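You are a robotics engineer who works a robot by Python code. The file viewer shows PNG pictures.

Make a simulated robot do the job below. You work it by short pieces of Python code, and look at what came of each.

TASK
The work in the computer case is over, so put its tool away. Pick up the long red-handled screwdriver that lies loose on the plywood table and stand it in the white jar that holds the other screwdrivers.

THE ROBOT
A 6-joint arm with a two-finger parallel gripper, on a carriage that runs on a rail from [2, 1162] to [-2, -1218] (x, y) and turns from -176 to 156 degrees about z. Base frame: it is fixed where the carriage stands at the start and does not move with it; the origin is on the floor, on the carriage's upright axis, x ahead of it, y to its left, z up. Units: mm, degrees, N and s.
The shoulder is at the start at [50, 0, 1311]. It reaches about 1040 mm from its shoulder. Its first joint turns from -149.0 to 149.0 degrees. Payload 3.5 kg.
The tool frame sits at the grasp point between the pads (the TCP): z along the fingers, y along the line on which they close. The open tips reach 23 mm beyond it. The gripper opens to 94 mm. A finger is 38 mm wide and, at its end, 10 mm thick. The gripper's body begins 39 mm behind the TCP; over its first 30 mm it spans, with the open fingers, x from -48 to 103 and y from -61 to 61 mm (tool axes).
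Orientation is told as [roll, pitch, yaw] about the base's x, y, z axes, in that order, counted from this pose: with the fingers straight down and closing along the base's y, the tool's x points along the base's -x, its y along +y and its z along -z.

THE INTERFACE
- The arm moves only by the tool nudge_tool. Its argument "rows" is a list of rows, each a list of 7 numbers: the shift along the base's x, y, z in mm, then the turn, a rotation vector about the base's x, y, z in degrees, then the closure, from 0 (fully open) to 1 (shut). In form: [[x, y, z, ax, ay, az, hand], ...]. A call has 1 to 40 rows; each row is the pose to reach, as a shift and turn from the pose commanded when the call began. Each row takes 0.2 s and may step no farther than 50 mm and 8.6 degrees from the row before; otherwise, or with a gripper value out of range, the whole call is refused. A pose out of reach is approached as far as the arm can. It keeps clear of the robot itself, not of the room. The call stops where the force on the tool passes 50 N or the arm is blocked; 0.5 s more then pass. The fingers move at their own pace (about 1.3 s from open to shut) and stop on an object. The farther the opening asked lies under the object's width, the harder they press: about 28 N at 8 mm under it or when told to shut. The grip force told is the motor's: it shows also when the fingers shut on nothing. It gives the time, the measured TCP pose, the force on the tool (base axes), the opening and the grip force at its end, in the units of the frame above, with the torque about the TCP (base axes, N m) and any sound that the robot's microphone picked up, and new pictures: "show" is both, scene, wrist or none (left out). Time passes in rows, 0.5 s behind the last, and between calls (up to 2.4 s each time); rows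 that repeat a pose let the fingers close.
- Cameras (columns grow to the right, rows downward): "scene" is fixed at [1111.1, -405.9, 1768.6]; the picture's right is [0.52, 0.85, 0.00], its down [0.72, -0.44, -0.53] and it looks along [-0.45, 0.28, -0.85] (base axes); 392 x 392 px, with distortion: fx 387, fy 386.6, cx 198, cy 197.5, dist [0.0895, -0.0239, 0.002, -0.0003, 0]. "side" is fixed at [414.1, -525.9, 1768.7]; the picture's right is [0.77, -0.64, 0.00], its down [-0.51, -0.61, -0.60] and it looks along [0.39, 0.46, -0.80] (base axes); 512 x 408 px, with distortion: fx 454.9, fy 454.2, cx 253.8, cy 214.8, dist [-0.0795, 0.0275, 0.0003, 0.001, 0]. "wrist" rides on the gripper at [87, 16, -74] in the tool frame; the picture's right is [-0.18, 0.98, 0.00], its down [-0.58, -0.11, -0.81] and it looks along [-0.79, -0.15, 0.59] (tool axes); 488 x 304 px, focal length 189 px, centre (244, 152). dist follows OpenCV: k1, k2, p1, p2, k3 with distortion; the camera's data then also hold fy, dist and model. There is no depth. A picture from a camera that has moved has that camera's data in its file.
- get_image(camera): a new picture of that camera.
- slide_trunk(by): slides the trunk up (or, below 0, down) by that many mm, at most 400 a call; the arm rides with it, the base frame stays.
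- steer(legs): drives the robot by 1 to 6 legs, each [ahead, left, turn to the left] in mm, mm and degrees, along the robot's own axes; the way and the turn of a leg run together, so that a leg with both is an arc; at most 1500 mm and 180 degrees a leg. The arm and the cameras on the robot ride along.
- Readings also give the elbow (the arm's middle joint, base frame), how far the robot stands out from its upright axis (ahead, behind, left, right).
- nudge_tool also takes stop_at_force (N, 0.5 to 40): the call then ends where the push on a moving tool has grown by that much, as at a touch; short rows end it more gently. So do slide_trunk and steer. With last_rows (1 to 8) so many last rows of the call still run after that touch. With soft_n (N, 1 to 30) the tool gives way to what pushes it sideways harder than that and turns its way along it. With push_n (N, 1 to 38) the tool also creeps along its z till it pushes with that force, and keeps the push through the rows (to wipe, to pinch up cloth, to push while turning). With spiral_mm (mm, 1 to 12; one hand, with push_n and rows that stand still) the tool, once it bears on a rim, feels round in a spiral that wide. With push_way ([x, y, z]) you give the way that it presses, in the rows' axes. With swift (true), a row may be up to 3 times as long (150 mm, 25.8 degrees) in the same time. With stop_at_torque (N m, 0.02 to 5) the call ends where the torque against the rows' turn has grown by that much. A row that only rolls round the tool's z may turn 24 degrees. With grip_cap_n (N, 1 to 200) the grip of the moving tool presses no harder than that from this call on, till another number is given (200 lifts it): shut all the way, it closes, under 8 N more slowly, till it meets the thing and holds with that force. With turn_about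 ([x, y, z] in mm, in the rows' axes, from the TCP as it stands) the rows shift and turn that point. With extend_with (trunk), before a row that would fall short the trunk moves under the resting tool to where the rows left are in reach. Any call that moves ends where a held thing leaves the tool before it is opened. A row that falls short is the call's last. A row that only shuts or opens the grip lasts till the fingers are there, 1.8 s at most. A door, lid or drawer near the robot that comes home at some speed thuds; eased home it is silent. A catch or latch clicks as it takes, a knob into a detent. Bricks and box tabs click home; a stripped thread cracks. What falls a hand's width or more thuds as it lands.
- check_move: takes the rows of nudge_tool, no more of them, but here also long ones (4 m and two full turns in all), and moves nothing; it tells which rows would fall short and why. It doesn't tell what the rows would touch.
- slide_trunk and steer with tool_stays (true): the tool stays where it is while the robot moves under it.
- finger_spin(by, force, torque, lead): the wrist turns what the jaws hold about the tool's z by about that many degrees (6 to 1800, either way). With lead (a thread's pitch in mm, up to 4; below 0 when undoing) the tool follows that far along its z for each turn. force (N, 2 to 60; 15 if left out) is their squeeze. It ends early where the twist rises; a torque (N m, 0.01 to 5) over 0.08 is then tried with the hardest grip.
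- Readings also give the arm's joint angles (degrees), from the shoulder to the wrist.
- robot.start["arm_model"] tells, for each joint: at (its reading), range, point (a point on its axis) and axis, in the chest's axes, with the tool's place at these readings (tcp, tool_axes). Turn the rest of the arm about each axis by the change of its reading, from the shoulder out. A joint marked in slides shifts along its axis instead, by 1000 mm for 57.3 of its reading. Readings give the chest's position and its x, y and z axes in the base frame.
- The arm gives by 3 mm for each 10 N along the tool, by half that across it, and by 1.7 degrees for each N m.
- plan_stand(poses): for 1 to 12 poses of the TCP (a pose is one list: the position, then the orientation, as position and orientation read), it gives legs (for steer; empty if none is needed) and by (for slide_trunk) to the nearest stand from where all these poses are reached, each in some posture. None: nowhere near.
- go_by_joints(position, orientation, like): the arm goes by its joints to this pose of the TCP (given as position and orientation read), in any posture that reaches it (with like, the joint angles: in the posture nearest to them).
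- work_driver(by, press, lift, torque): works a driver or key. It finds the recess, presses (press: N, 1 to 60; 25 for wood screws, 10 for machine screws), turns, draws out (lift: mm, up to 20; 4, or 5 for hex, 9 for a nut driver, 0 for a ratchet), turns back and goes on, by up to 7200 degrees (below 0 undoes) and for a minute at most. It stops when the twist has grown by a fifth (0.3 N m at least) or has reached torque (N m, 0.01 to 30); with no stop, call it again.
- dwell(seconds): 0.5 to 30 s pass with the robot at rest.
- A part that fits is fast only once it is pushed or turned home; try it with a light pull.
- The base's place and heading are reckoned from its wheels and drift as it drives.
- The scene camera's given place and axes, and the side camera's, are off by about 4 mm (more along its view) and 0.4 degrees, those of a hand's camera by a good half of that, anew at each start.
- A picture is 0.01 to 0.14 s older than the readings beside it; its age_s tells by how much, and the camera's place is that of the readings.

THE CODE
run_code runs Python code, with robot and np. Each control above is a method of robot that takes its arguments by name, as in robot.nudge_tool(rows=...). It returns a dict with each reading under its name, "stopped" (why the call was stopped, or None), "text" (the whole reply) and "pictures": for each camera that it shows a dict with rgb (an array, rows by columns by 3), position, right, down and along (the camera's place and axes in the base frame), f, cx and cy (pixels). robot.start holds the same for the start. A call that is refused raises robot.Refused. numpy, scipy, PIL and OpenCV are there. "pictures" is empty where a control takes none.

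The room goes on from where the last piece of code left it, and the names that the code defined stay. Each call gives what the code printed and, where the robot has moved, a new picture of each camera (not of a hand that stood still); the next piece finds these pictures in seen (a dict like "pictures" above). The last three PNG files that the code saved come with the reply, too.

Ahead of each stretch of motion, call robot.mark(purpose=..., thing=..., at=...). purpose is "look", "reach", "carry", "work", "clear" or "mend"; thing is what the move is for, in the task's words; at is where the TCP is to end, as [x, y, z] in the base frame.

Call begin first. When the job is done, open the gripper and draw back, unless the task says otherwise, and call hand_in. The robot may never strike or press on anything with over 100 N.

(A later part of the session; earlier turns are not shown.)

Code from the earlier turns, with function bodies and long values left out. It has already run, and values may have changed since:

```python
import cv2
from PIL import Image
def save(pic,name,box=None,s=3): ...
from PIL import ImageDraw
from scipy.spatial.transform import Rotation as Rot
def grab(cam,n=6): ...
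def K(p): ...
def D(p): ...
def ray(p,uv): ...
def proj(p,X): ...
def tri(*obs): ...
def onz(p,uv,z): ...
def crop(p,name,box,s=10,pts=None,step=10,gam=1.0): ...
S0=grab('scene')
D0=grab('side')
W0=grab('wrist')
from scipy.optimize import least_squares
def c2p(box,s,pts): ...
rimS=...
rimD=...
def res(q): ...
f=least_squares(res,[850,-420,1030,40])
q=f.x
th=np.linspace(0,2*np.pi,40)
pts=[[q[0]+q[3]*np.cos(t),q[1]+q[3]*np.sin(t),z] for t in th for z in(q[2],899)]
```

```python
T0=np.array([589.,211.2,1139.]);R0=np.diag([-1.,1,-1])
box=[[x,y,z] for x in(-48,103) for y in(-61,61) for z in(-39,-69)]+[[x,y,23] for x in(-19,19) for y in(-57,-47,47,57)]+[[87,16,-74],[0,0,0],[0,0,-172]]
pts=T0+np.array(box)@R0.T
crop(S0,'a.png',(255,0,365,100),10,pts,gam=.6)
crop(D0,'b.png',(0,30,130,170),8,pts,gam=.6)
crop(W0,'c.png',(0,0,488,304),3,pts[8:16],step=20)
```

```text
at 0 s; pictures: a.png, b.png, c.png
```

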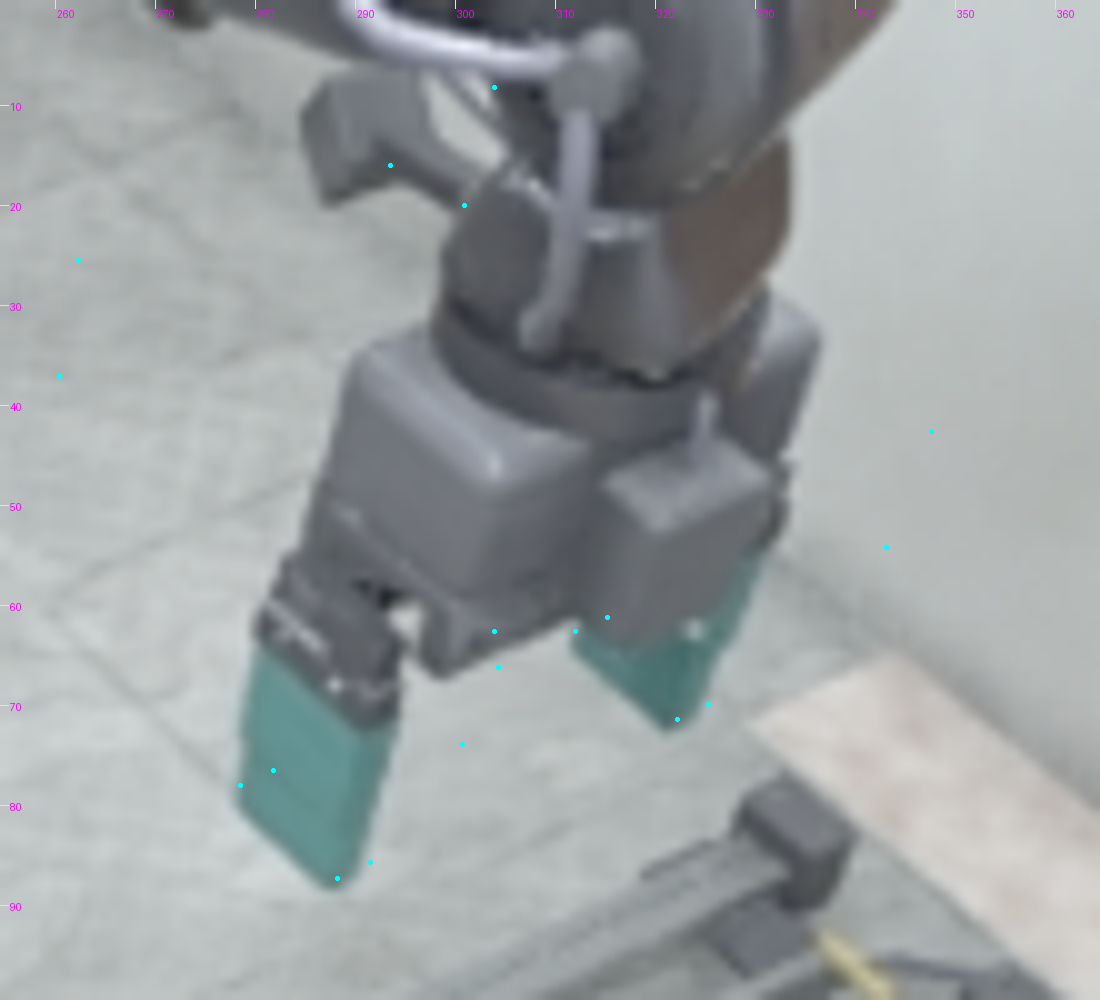

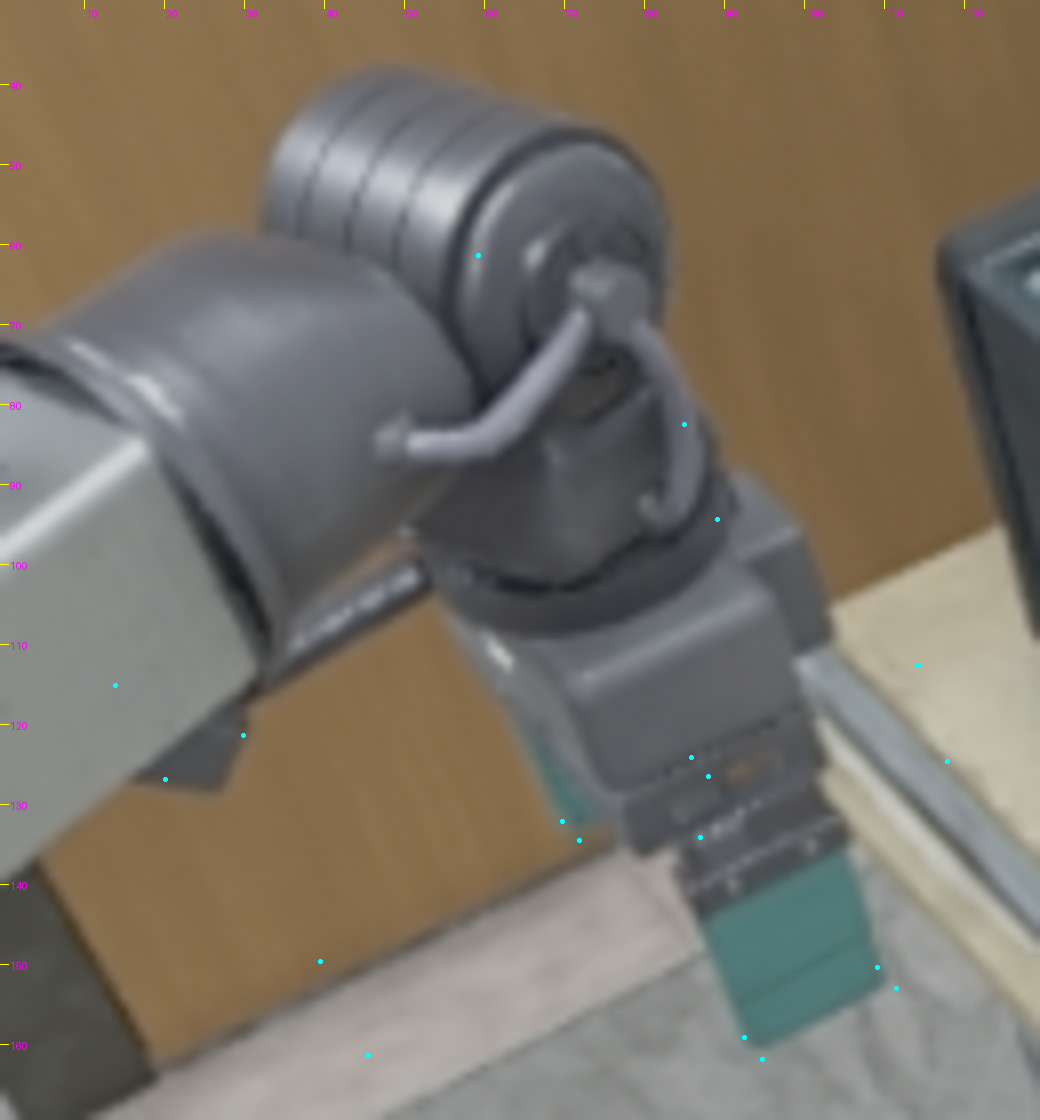

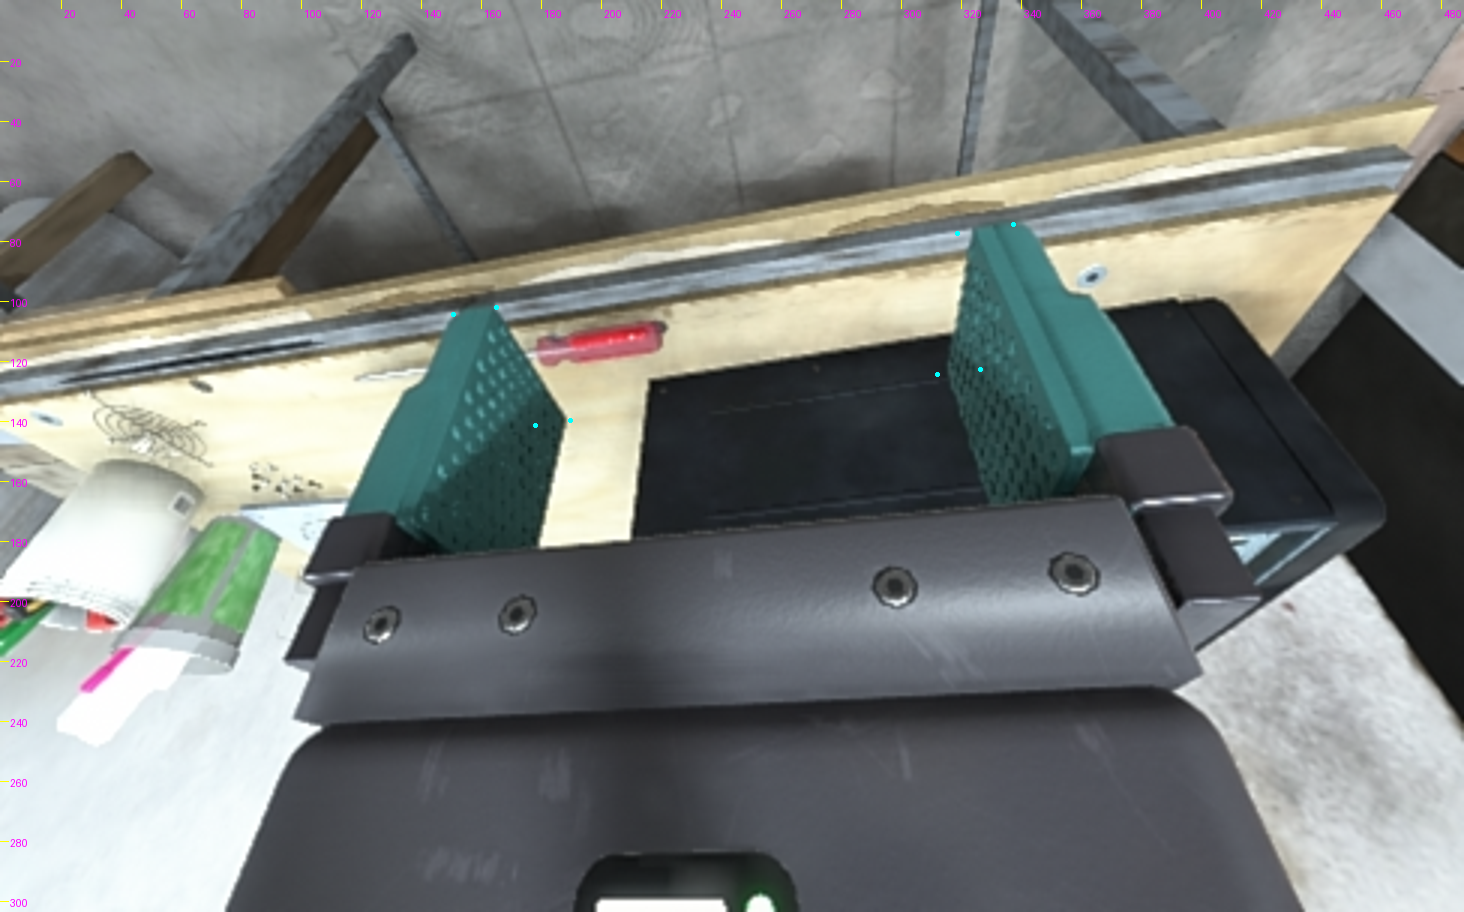

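```python
def tool(X): return ((np.array(X)-T0)@R0).round(1)
for nm,a,b in [('c1',(495,465),(765,590)),('c2',(365,365),(580,685)),('box top',(660,525),(800,525)),('box bot',(635,655),(830,640)),('plate',(440,678),(825,770)),('cam',(325,207),(222,792)),('ftip',(330,888),(888,980)),('ftip2',(238,800),(758,1048))]:
    X,e=tri((S0,c2p((255,0),10,[a])[0]),(D0,c2p((0,30),8,[b])[0]));print(nm,tool(X),e)
for x in (22,25,28):
  out=[]
  for uv in [(121,188),(374,165),(400,224),(98,239),(75,303),(434,303)]:
    o,d=ray(W0,uv);X=o+d*((589-x)-o[0])/d[0];out.append(tool(X))
  print(x,out)
print('case wall bottom',onz(W0,(216,126),899),onz(W0,(316,111.5),899),onz(W0,(390,99.5),899),onz(D0,(213.6,187.2),899),onz(D0,(130,110),899),onz(S0,(304.3,206),899))
print('case top',onz(D0,(208.5,135),1075),onz(S0,(322,167),1075),onz(S0,(391,126.5),1075),onz(D0,(121,64),1075))
def line(pa,a1,a2,pb,b1,b2):
    n1=np.cross(ray(pa,a1)[1],ray(pa,a2)[1]);n2=np.cross(ray(pb,b1)[1],ray(pb,b2)[1]);d=np.cross(n1,n2);d/=np.linalg.norm(d)
    return d*np.sign(d[2])
for nm,top,a,b in [('green',[863.2,-463.3,1065.6],[(170,480),(420,472)],[(700,720),(550,742)]),('rs',[838.9,-444.3,1047],[(238,333),(420,405)],[(515,770),(410,775)]),('rb',[887.6,-406.3,1036.7],[(545,470),(470,530)],[(500,515),(450,690)]),('bk',[831.6,-411.7,1045.3],[(380,215),(510,390)],[(352,675),(355,700)])]:
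    A=c2p((80,275),10,a);B=c2p((355,225),9,b);d=line(S0,*A,D0,*B);top=np.array(top)
    print(nm,d.round(2),[(top+d*(z-top[2])/d[2]).round(0) for z in(1000,970,940,904)])
# handle profile
for uv in [(273,200.3),(276.5,198.4),(278.5,197.2),(280.5,196.2),(298,186.8),(300.3,185.5)]: print(onz(S0,uv,911))
print(onz(S0,(287,186.8),911),onz(S0,(291,194.8),911),onz(D0,(202.5,193),911),onz(D0,(195,199.3),911),onz(W0,(204,108.5),911),onz(W0,(204,118.7),911))
```

```text
c1 [-24.  -46.4 -92.1] [2.9, 2.9]
c2 [ 22.5 -43.  -87.3] [3.4, 3.4]
box top [-46.3 -15.2 -79.6] [3.7, 3.7]
box bot [-46.   -9.4 -42. ] [2.6, 2.6]
plate [-24.  -45.1 -36.4] [2.7, 2.7]
cam [ 97.3   9.7 -63.5] [3.1, 3.1]
ftip [-18.6 -56.7  23.1] [2.9, 2.9]
ftip2 [ 18.  -56.   23.8] [3.0, 3.0]
22 [array([ 22. , -50. , -37.7]), array([ 22. ,  52. , -37.7]), array([ 22. ,  51.4, -58.1]), array([ 22. , -50.7, -58.4]), array([ 22. , -49.2, -77. ]), array([ 22. ,  50.7, -76.3])]
25 [array([ 25. , -46.9, -39.4]), array([ 25. ,  50.4, -39.4]), array([ 25. ,  49.8, -58.9]), array([ 25. , -47.6, -59.1]), array([ 25. , -46.2, -76.9]), array([ 25. ,  49.2, -76.2])]
28 [array([ 28. , -43.8, -41. ]), array([ 28. ,  48.8, -41.1]), array([ 28. ,  48.2, -59.6]), array([ 28. , -44.5, -59.8]), array([ 28. , -43.1, -76.8]), array([ 28. ,  47.6, -76.1])]
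case wall bottom [808.6 103.5 899. ] [805.6 330.3 899. ] [800.1 474.5 899. ] [811.  106.3 899. ] [801.  502.8 899. ] [811.6 100.6 899. ]
case top [ 812.7  107.  1075. ] [ 814.1   95.6 1075. ] [ 806.8  307.8 1075. ] [ 797.8  470.9 1075. ]
green [ 0.01 -0.44  0.9 ] [array([ 862., -431., 1000.]), array([ 862., -416.,  970.]), array([ 861., -401.,  940.]), array([ 861., -383.,  904.])]
rs [-0.19 -0.37  0.91] [array([ 849., -425., 1000.]), array([ 855., -413.,  970.]), array([ 862., -401.,  940.]), array([ 870., -387.,  904.])]
rb [0.25 0.25 0.94] [array([ 878., -416., 1000.]), array([ 870., -424.,  970.]), array([ 862., -432.,  940.]), array([ 852., -442.,  904.])]
bk [-0.48 -0.12  0.87] [array([ 857., -406., 1000.]), array([ 873., -401.,  970.]), array([ 890., -397.,  940.]), array([ 910., -392.,  904.])]
[760.6  36.  911. ]
[760.6  47.3 911. ]
[760.4  53.9 911. ]
[760.6  60.3 911. ]
[761.1 117.7 911. ]
[761.  125.5 911. ]
[746.1  93.1 911. ] [771.3  86.2 911. ] [773.5 100.1 911. ] [747.8  95.7 911. ] [743.2  99.4 911. ] [770.4  89.4 911. ]
at 0 s; pictures: none, as the robot has not moved
```

```python
cur={'p':T0.copy(),'R':Rot.identity()}
def rows_from(poses,c=None):
    c=c or cur
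    return [list(map(float,np.r_[np.array(p)-c['p'],(R*c['R'].inv()).as_rotvec(degrees=True),h])) for p,R,h in poses]
Rz=lambda a:Rot.from_euler('z',a,degrees=True);Rx=lambda a:Rot.from_euler('x',a,degrees=True);Ry=lambda a:Rot.from_euler('y',a,degrees=True)
Rg=Ry(-3)*Rz(-90)
Rv=Rz(-80)*Rx(90)*Rz(-90)
print((Rv.as_matrix()@R0).round(2))
for poses in ([([750,72,1010],Rg,.5)],[([750,72,1010],Rg,.5),([759,72,925],Rg,.5)],[([750,72,1010],Rg,.5),([759,72,925],Rg,.5),([740,40,1100],Rg,.5),([780,-200,1280],Rz(-40)*Rx(70)*Rz(-90),.5),([845,-380,1280],Rv,.5),([845,-380,1085],Rx(-10)*Rv,.5)]):
    r=robot.check_move(rows=rows_from(poses));print(r['text'])
```

```text
[[-0.    0.17  0.98]
 [ 0.   -0.98  0.17]
 [ 1.    0.   -0.  ]]
would fall short: row 1 (row 1: the arm can't take that pose from this posture; short by 247.0 mm and 89.0 degrees; no clear posture reaches the last pose from here; with extend_with the robot looks for a place from which the rows are in reach)
would fall short: row 1, 2 (row 1: the arm can't take that pose from this posture; short by 247.0 mm and 89.0 degrees; no clear posture reaches the last pose from here; with extend_with the robot looks for a place from which the rows are in reach)
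would fall short: row 1, 2, 3, 4, 5, 6 (row 1: the arm can't take that pose from this posture; short by 247.0 mm and 89.0 degrees; no clear posture reaches the last pose from here; with extend_with the robot looks for a place from which the rows are in reach)
at 0 s; pictures: scene, wrist, side
```

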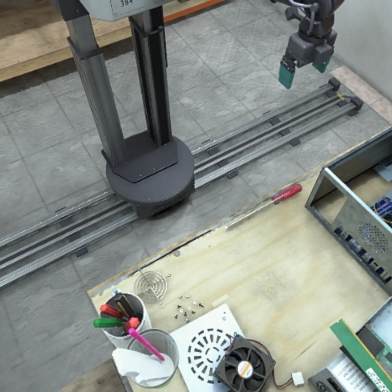

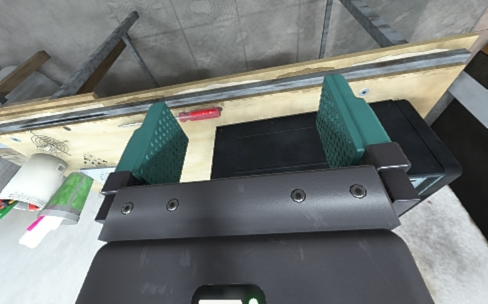

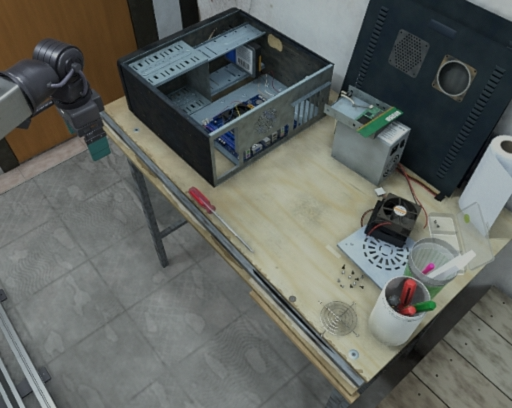

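```python
for row in ([0,0,-10,0,0,0,0],[0,0,-30,0,0,0,0],[0,0,-60,0,0,0,0],[0,0,-130,0,0,0,0],[0,0,-214,0,0,0,0],[0,0,100,0,0,0,0],[160,-139,0,0,0,0,0],[0,0,0,0,0,-90,0],[0,0,0,0,0,90,0],[0,0,0,0,0,-20,0],[160,-139,0,0,0,-90,0],[160,-139,-130,0,0,0,0],[0,0,0,0,-3,0,0]):
    print(row,robot.check_move(rows=[row])['text'])
print(robot.plan_stand(poses=[[759,72,925,0,0,-90]])['text'])
print(robot.plan_stand(poses=[[759,72,925,0,0,-90],[759,72,1025,0,0,-90]])['text'])
```

```text
[0, 0, -10, 0, 0, 0, 0] would fall short: row 1 (row 1: the arm can't take that pose from this posture; short by 10.0 mm and 0.0 degrees; no clear posture reaches the last pose from here; with extend_with the robot looks for a place from which the rows are in reach)
[0, 0, -30, 0, 0, 0, 0] would fall short: row 1 (row 1: the arm can't take that pose from this posture; short by 30.0 mm and 0.0 degrees; no clear posture reaches the last pose from here; with extend_with the robot looks for a place from which the rows are in reach)
[0, 0, -60, 0, 0, 0, 0] would fall short: row 1 (row 1: the arm can't take that pose from this posture; short by 60.0 mm and 0.0 degrees; no clear posture reaches the last pose from here; with extend_with the robot looks for a place from which the rows are in reach)
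[0, 0, -130, 0, 0, 0, 0] would fall short: row 1 (row 1: the arm can't take that pose from this posture; short by 129.0 mm and 0.0 degrees; no clear posture reaches the last pose from here; with extend_with the robot looks for a place from which the rows are in reach)
[0, 0, -214, 0, 0, 0, 0] would fall short: row 1 (row 1: the arm can't take that pose from this posture; short by 213.0 mm and 0.0 degrees; no clear posture reaches the last pose from here; with extend_with the robot looks for a place from which the rows are in reach)
[0, 0, 100, 0, 0, 0, 0] would fall short: row 1 (row 1: the arm can't take that pose from this posture; short by 101.0 mm and 0.0 degrees; the last pose is in reach with the trunk moved by 100.0 mm; with extend_with the robot looks for a place from which the rows are in reach)
[160, -139, 0, 0, 0, 0, 0] every row is in reach
[0, 0, 0, 0, 0, -90, 0] every row is in reach
[0, 0, 0, 0, 0, 90, 0] every row is in reach
[0, 0, 0, 0, 0, -20, 0] every row is in reach
[160, -139, 0, 0, 0, -90, 0] every row is in reach
[160, -139, -130, 0, 0, 0, 0] would fall short: row 1 (row 1: the arm can't take that pose from this posture; short by 247.0 mm and 0.0 degrees; no clear posture reaches the last pose from here; with extend_with the robot looks for a place from which the rows are in reach)
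[0, 0, 0, 0, -3, 0, 0] every row is in reach
legs: None
by: None
legs: None
by: None
at 0 s; pictures: scene, wrist, side
```

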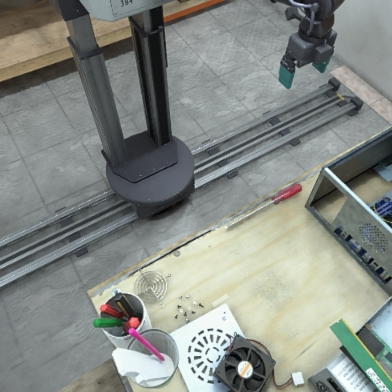

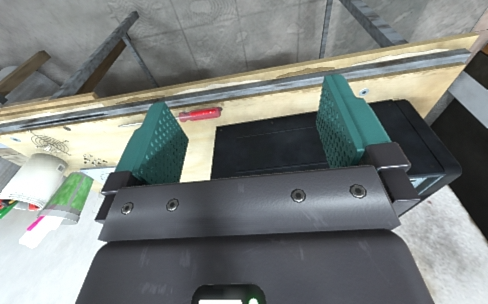

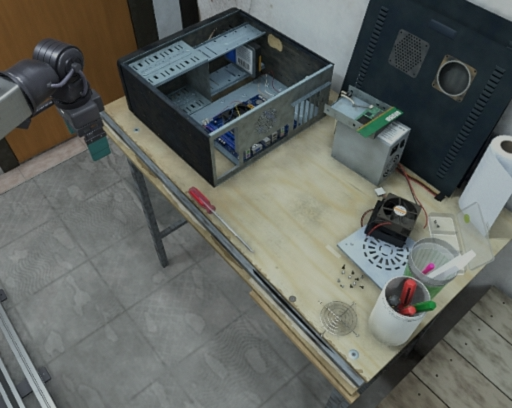

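```python
def rect(p,z,cx,cy,half=60,s=8,gam=.6,circ=None):
    n=int(2*half*s);xs=cx-half+np.arange(n)/s;ys=cy+half-np.arange(n)/s
    X,Y=np.meshgrid(xs,ys);uv=proj(p,np.c_[X.ravel(),Y.ravel(),np.full(X.size,z)]).reshape(n,n,2).astype(np.float32)
    a=cv2.remap(np.asarray(p['rgb']).astype(np.float32),uv[...,0],uv[...,1],cv2.INTER_CUBIC)
    im=Image.fromarray((255*(np.clip(a,0,255)/255)**gam).astype(np.uint8));d=ImageDraw.Draw(im)
    for x in range(int(np.ceil((cx-half)/10))*10,int(cx+half),10):
        d.text(((x-cx+half)*s-8,2),str(x),fill=(255,0,0))
        for y in range(int(np.ceil((cy-half)/10))*10,int(cy+half),10):
            u,v=(x-cx+half)*s,(cy+half-y)*s;d.ellipse([u-1,v-1,u+1,v+1],fill=(0,255,255));d.text((2,v-5),str(y),fill=(255,0,0))
    return im
S0=grab('scene',16);D0=grab('side',16)
rect(S0,1033.5,862,-420).save('a.png');rect(S0,975,850,-420,gam=.45).save('b.png');rect(D0,1033.5,862,-420).save('c.png')
```

```text
at 0 s; pictures: a.png, b.png, c.png
```

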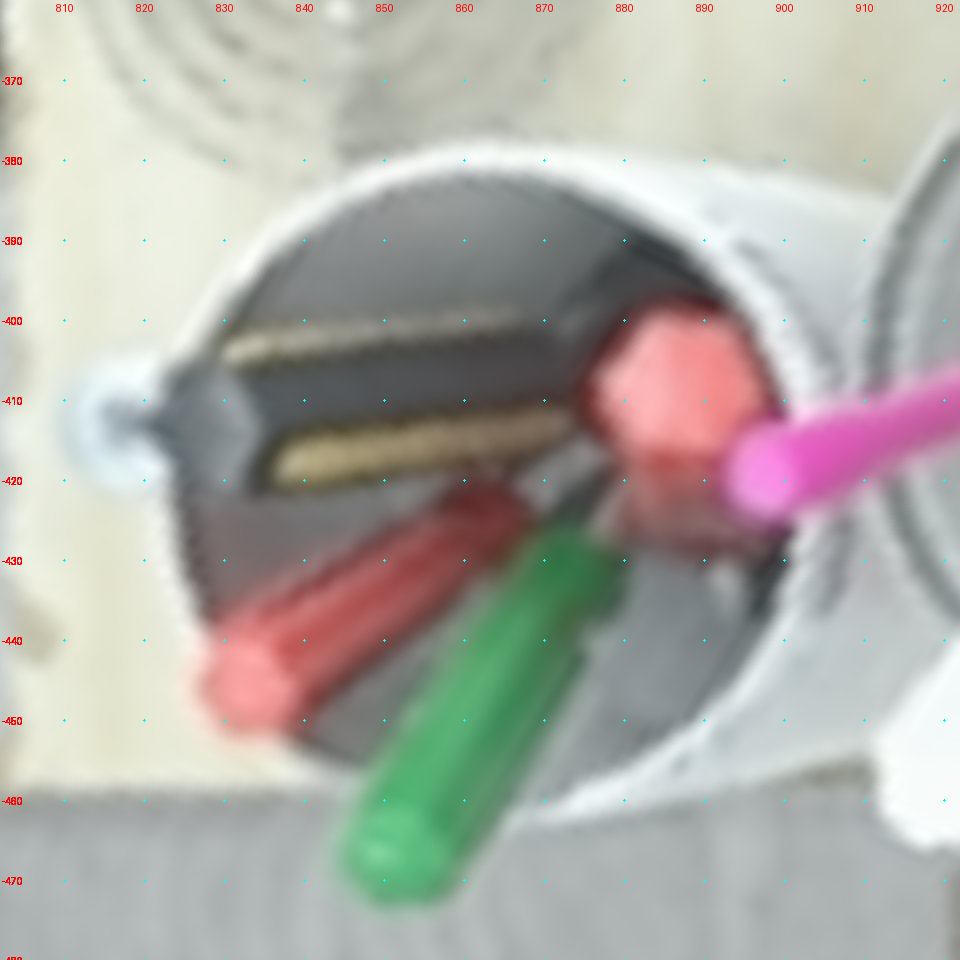

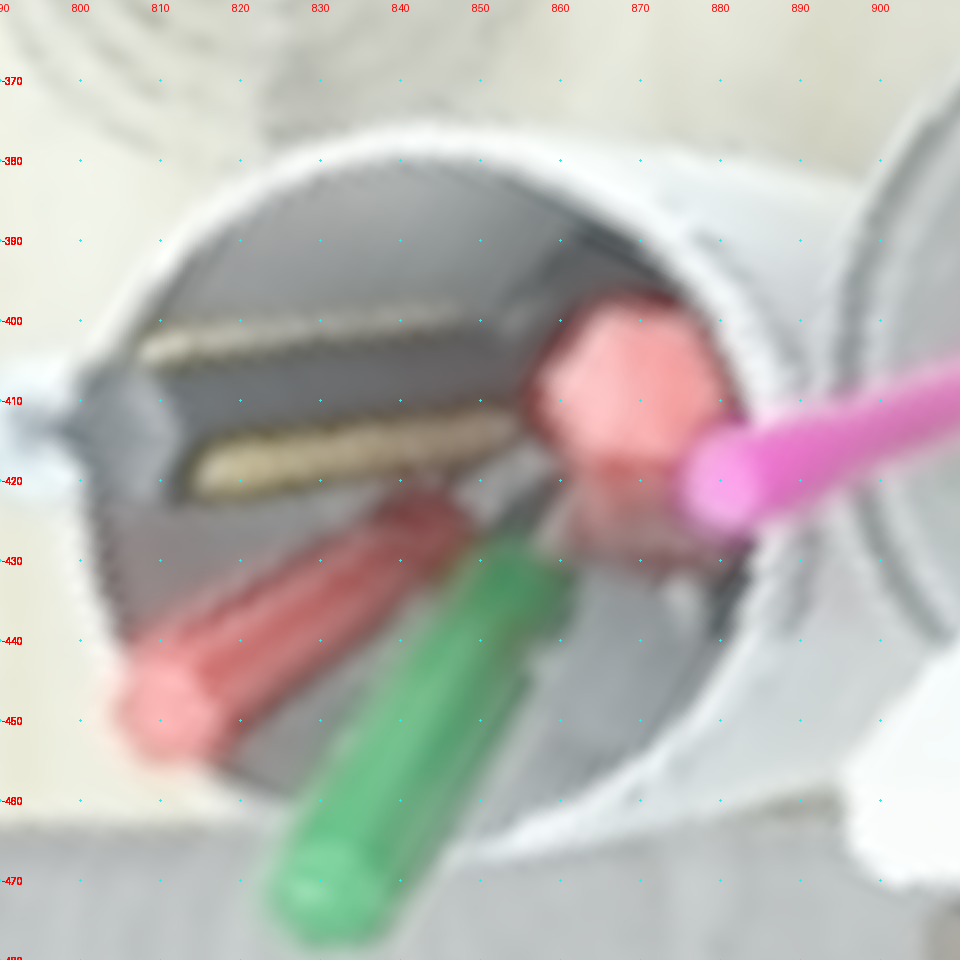

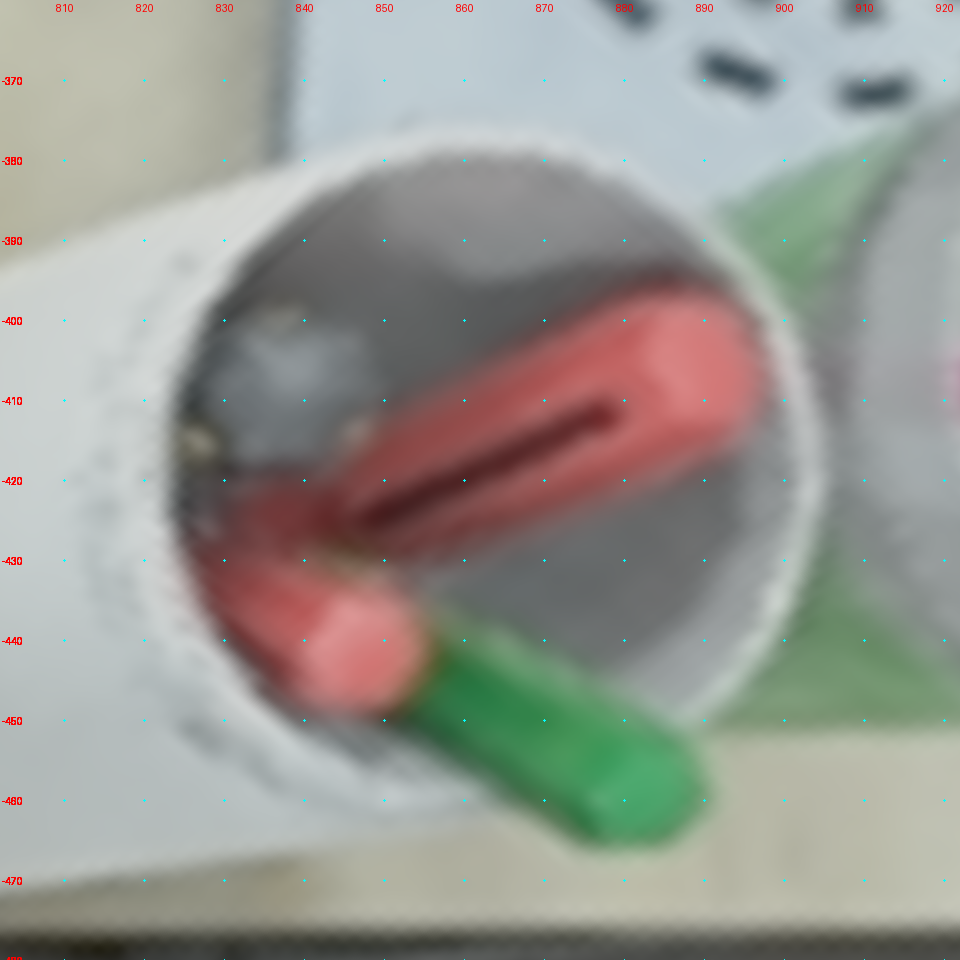

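```python
def ease(t): return t*t*(3-2*t)
def show(r):
    print({k:r.get(k) for k in('stopped','t','position','orientation','ft_force','torque','gripper_width','grasp_force','joint angles','chest position')})
    ex=[l for l in r['text'].split('\n') if l.split(':')[0] not in r]
    if ex: print(ex)
def tz(R): return R.apply([0,0,-1])
wc0=T0-172*tz(Rot.identity())
Rg=Ry(-4)*Rz(-90)
wc1=np.array([757.5,70,0])-172*tz(Rg);wc1[2]=wc0[2]
N=16;poses=[]
for i in range(1,N+1):
    s=ease(i/N);R=Ry(-4*s)*Rz(-90*s);poses.append((wc0+(wc1-wc0)*s+172*tz(R),R,.5*s))
rows=rows_from(poses);c=robot.check_move(rows=rows)['text'];print(c)
if c.startswith('every'):
    robot.mark(purpose='reach',thing='long red-handled screwdriver',at=[758,70,925])
    r=robot.nudge_tool(rows=rows);show(r)
    if not r['stopped']:
        r=robot.slide_trunk(by=-90);show(r)
```

```text
every row is in reach
{'stopped': None, 't': 3.9, 'position': [756.9, 69.8, 1138.4], 'orientation': [4.2, 0.0, -90.1], 'ft_force': [0.3, 0.6, -0.2], 'torque': [0.01, 0.01, 0.0], 'gripper_width': 47.7, 'grasp_force': 0.1, 'joint angles': [-5.8, 0.0, 8.6, 8.6, -0.6, -85.8, 95.8], 'chest position': [-0.6, 0.3, 1311.1]}
{'stopped': None, 't': 5.3, 'position': [757.7, 70.3, 1047.1], 'orientation': [4.1, 0.0, -90.0], 'ft_force': [0.4, 0.7, -0.2], 'torque': [0.04, 0.01, -0.01], 'gripper_width': 47.7, 'grasp_force': 0.0, 'joint angles': [-5.8, 0.0, 8.6, 8.6, -0.5, -86.0, 95.8], 'chest position': [0.2, 0.7, 1218.2]}
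at 5 s; pictures: scene, wrist, side
```

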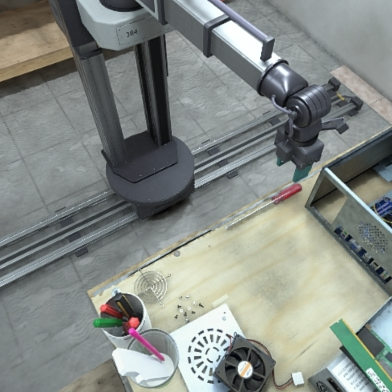

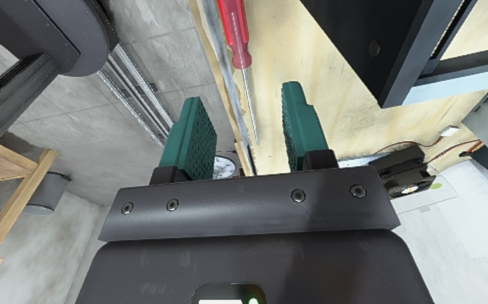

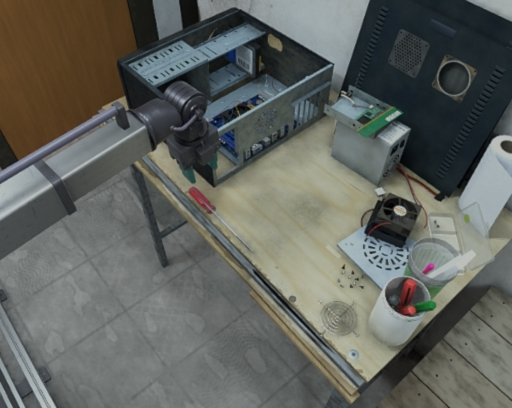

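```python
W1=grab('wrist');print(W1['position'])
pts=[[759,-113,909],[759,38,911],[759,70,911],[759,100,911],[810,103,899],[813,102,1075]]
print(proj(W1,pts))
crop(W1,'a.png',(180,0,330,150),7,pts)
crop(W1,'b.png',(280,0,488,200),5,pts)
```

```text
[ 768.1  158.3 1123. ]
[[258.49974534 145.48519852]
 [242.89256114  69.05978956]
 [237.11364169  40.6736949 ]
 [230.16624687   6.5480407 ]
 [283.17333462 -15.51868052]
 [385.0533721  116.022414  ]]
at 5 s; pictures: a.png, b.png
```

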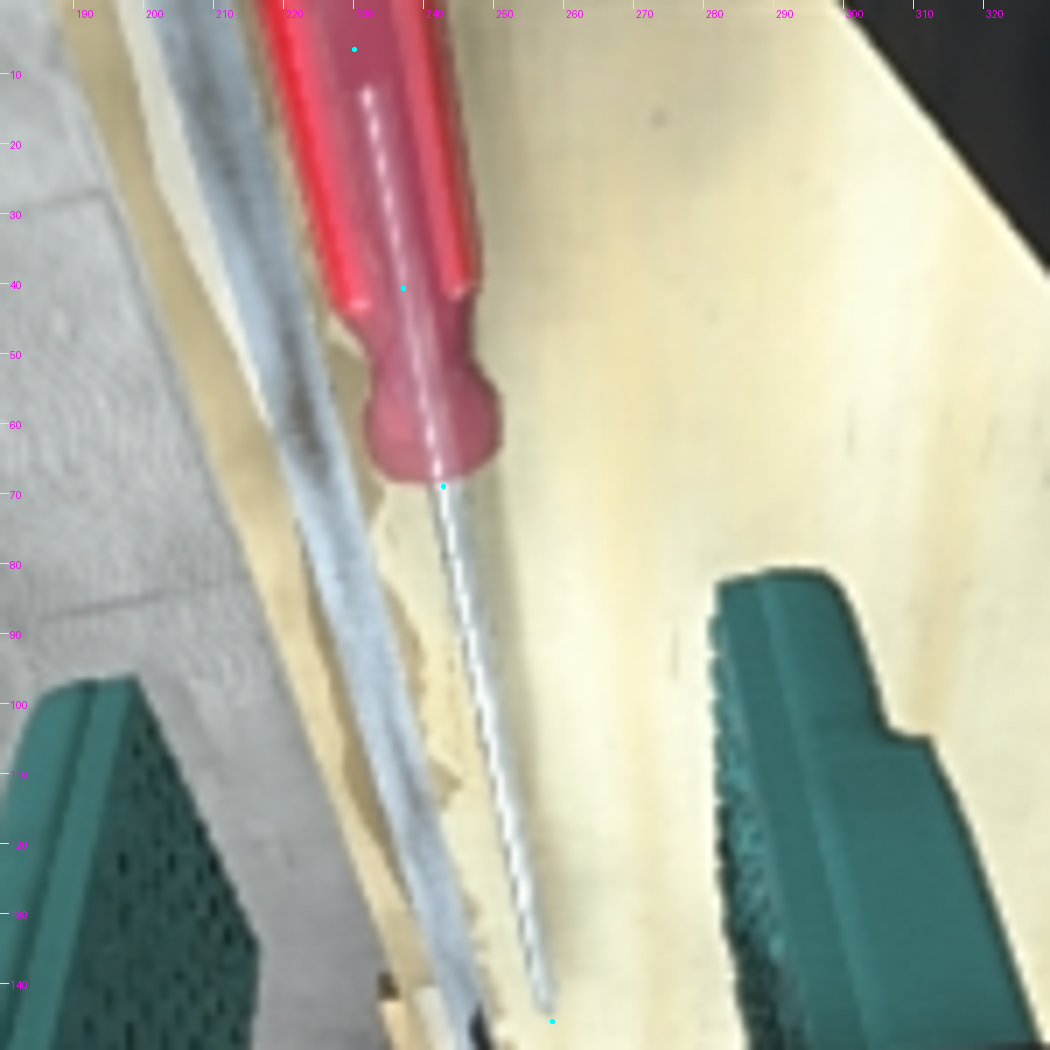

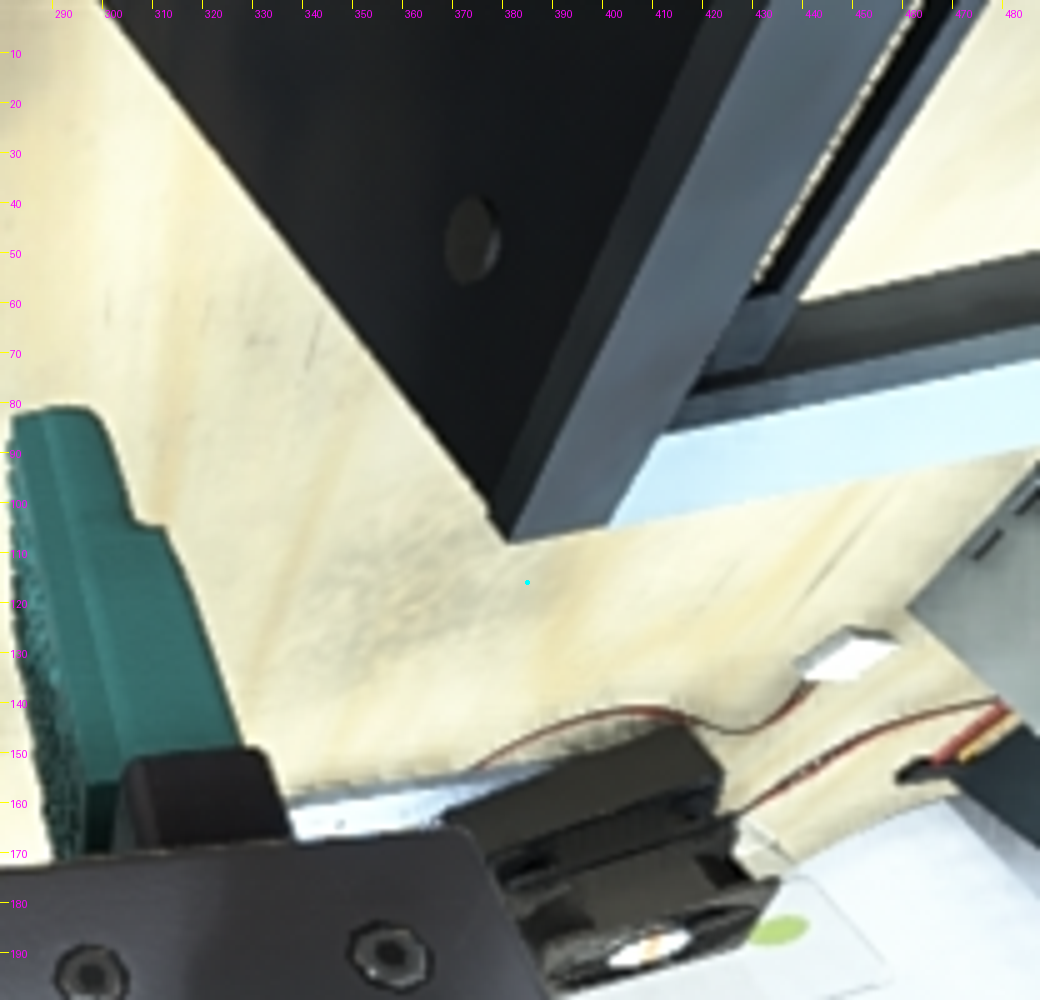

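```python
print(tri((W1,(381,108)),(D0,(209.5,135))),tri((W1,(242.7,68.3)),(W0,(178.8,117.3))))
r=robot.slide_trunk(by=-100);show(r)
if not r['stopped']:
    r=robot.slide_trunk(by=925.5-r['position'][2],stop_at_force=6);show(r)
    W2=robot.get_image(camera='wrist')['pictures']['wrist']
    crop(W2,'a.png',(140,0,360,200),5,[[759,38,911],[759,70,911],[759,100,911],[759,127,911]])
    if not r['stopped'] and abs(r['position'][2]-925.5)<2.6:
        r=robot.nudge_tool(rows=[[0,0,0,0,0,0,1]]);show(r)
```

```text
(array([ 812.8,  105. , 1074.4]), [1.8, 1.8]) (array([758.7,  36.4, 907.9]), [0.8, 0.8])
{'stopped': None, 't': 6.8, 'position': [757.7, 70.9, 947.4], 'orientation': [4.1, 0.0, -90.0], 'ft_force': [0.2, 0.8, -0.7], 'torque': [0.0, 0.03, -0.06], 'gripper_width': 47.7, 'grasp_force': 0.2, 'joint angles': [-5.8, 0.0, 8.6, 8.6, -0.5, -86.0, 95.8], 'chest position': [0.1, 0.3, 1119.6]}
{'stopped': None, 't': 8.6, 'position': [757.8, 71.1, 927.1], 'orientation': [4.1, 0.0, -90.0], 'ft_force': [-0.4, 0.3, -0.6], 'torque': [0.0, 0.0, 0.03], 'gripper_width': 47.7, 'grasp_force': 0.0, 'joint angles': [-5.8, 0.0, 8.6, 8.6, -0.5, -86.0, 95.8], 'chest position': [0.8, 0.0, 1098.7]}
{'stopped': None, 't': 9.6, 'position': [757.8, 71.1, 927.3], 'orientation': [4.1, 0.0, -90.0], 'ft_force': [0.7, 0.2, -1.1], 'torque': [0.01, 0.0, 0.0], 'gripper_width': 22.8, 'grasp_force': 28.1, 'joint angles': [-5.8, 0.0, 8.6, 8.6, -0.5, -86.0, 95.8], 'chest position': [0.8, 0.0, 1098.9]}
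at 10 s; pictures: scene, wrist, side, a.png
```

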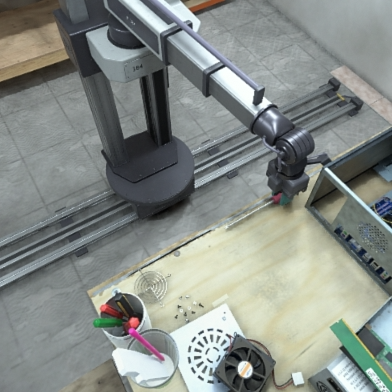

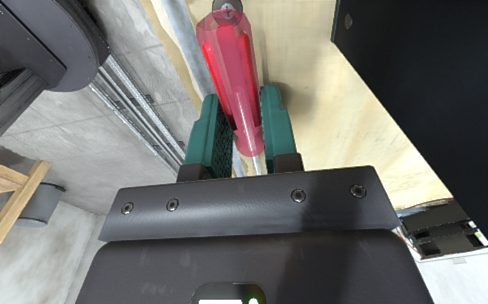

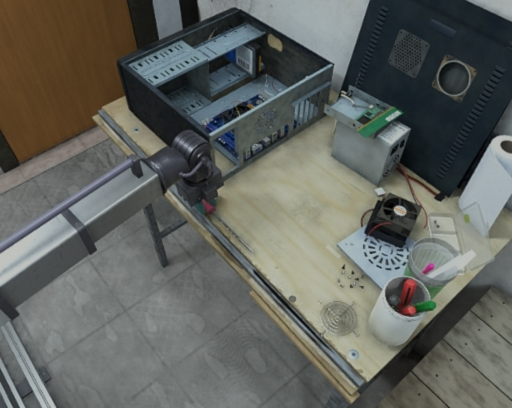

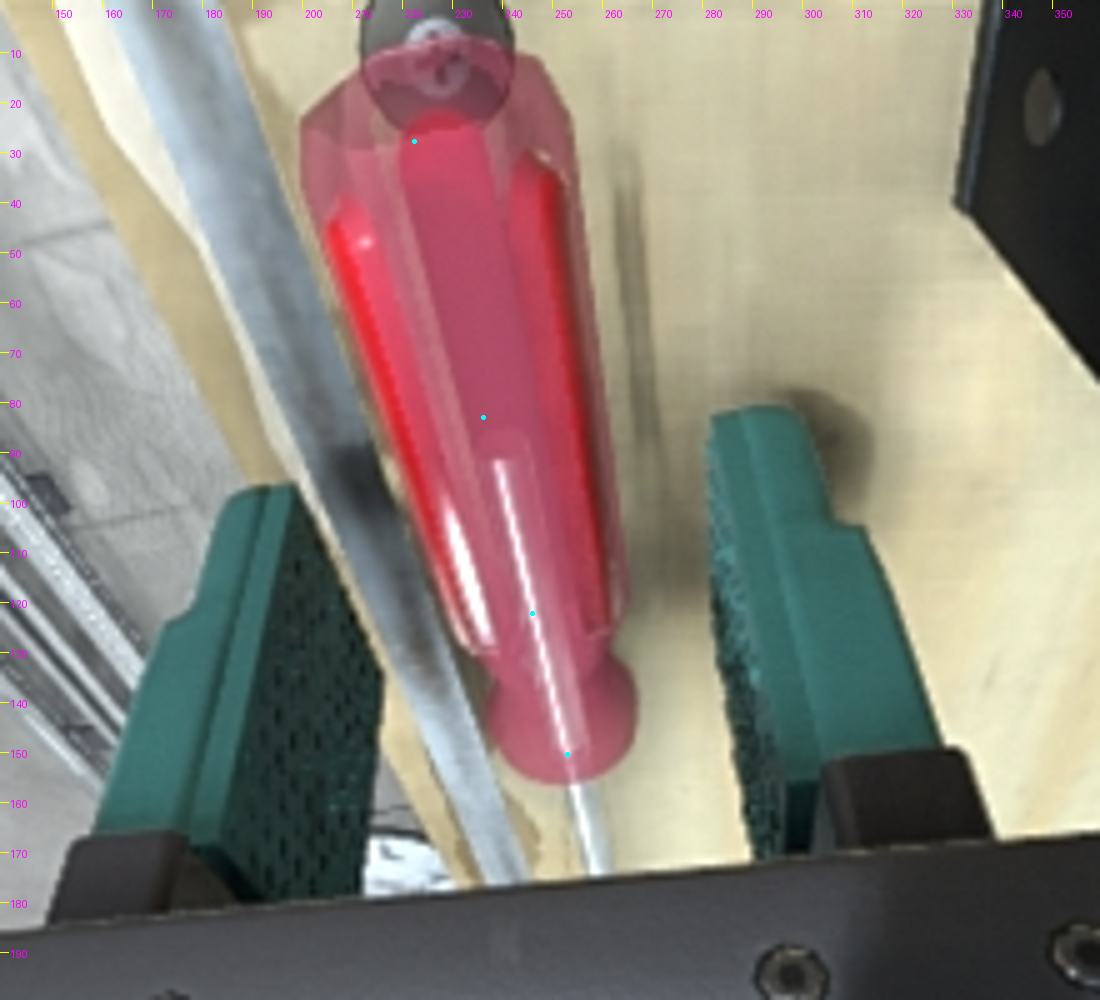

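```python
Wg=seen['wrist']
robot.mark(purpose='carry',thing='long red-handled screwdriver',at=[758,71,1122])
r=robot.slide_trunk(by=195);show(r)
S1=grab('scene');D1=grab('side');W3=grab('wrist')
dz=r['position'][2]-927.3
pts=[[759,-113,910+dz],[759,38,911+dz],[759,128,911+dz]]
print(proj(S1,pts),proj(D1,pts))
crop(S1,'a.png',(220,120,330,210),10,pts)
crop(D1,'b.png',(170,110,280,210),10,pts)
```

```text
{'stopped': None, 't': 12.2, 'position': [758.5, 71.4, 1122.8], 'orientation': [4.1, 0.0, -90.0], 'ft_force': [-0.3, 0.4, -1.1], 'torque': [-0.01, 0.06, 0.03], 'gripper_width': 22.8, 'grasp_force': 27.7, 'joint angles': [-5.8, 0.0, 8.6, 8.6, -0.5, -86.0, 95.8], 'chest position': [1.4, 0.9, 1295.1]}
[[230.16873732 182.29447775]
 [288.20719578 152.06652433]
 [320.59172179 135.36094936]] [[253.72015945 197.75216996]
 [206.09365052 153.25413346]
 [181.17188817 130.16212659]]
at 12 s; pictures: scene, wrist, side, a.png, b.png
```

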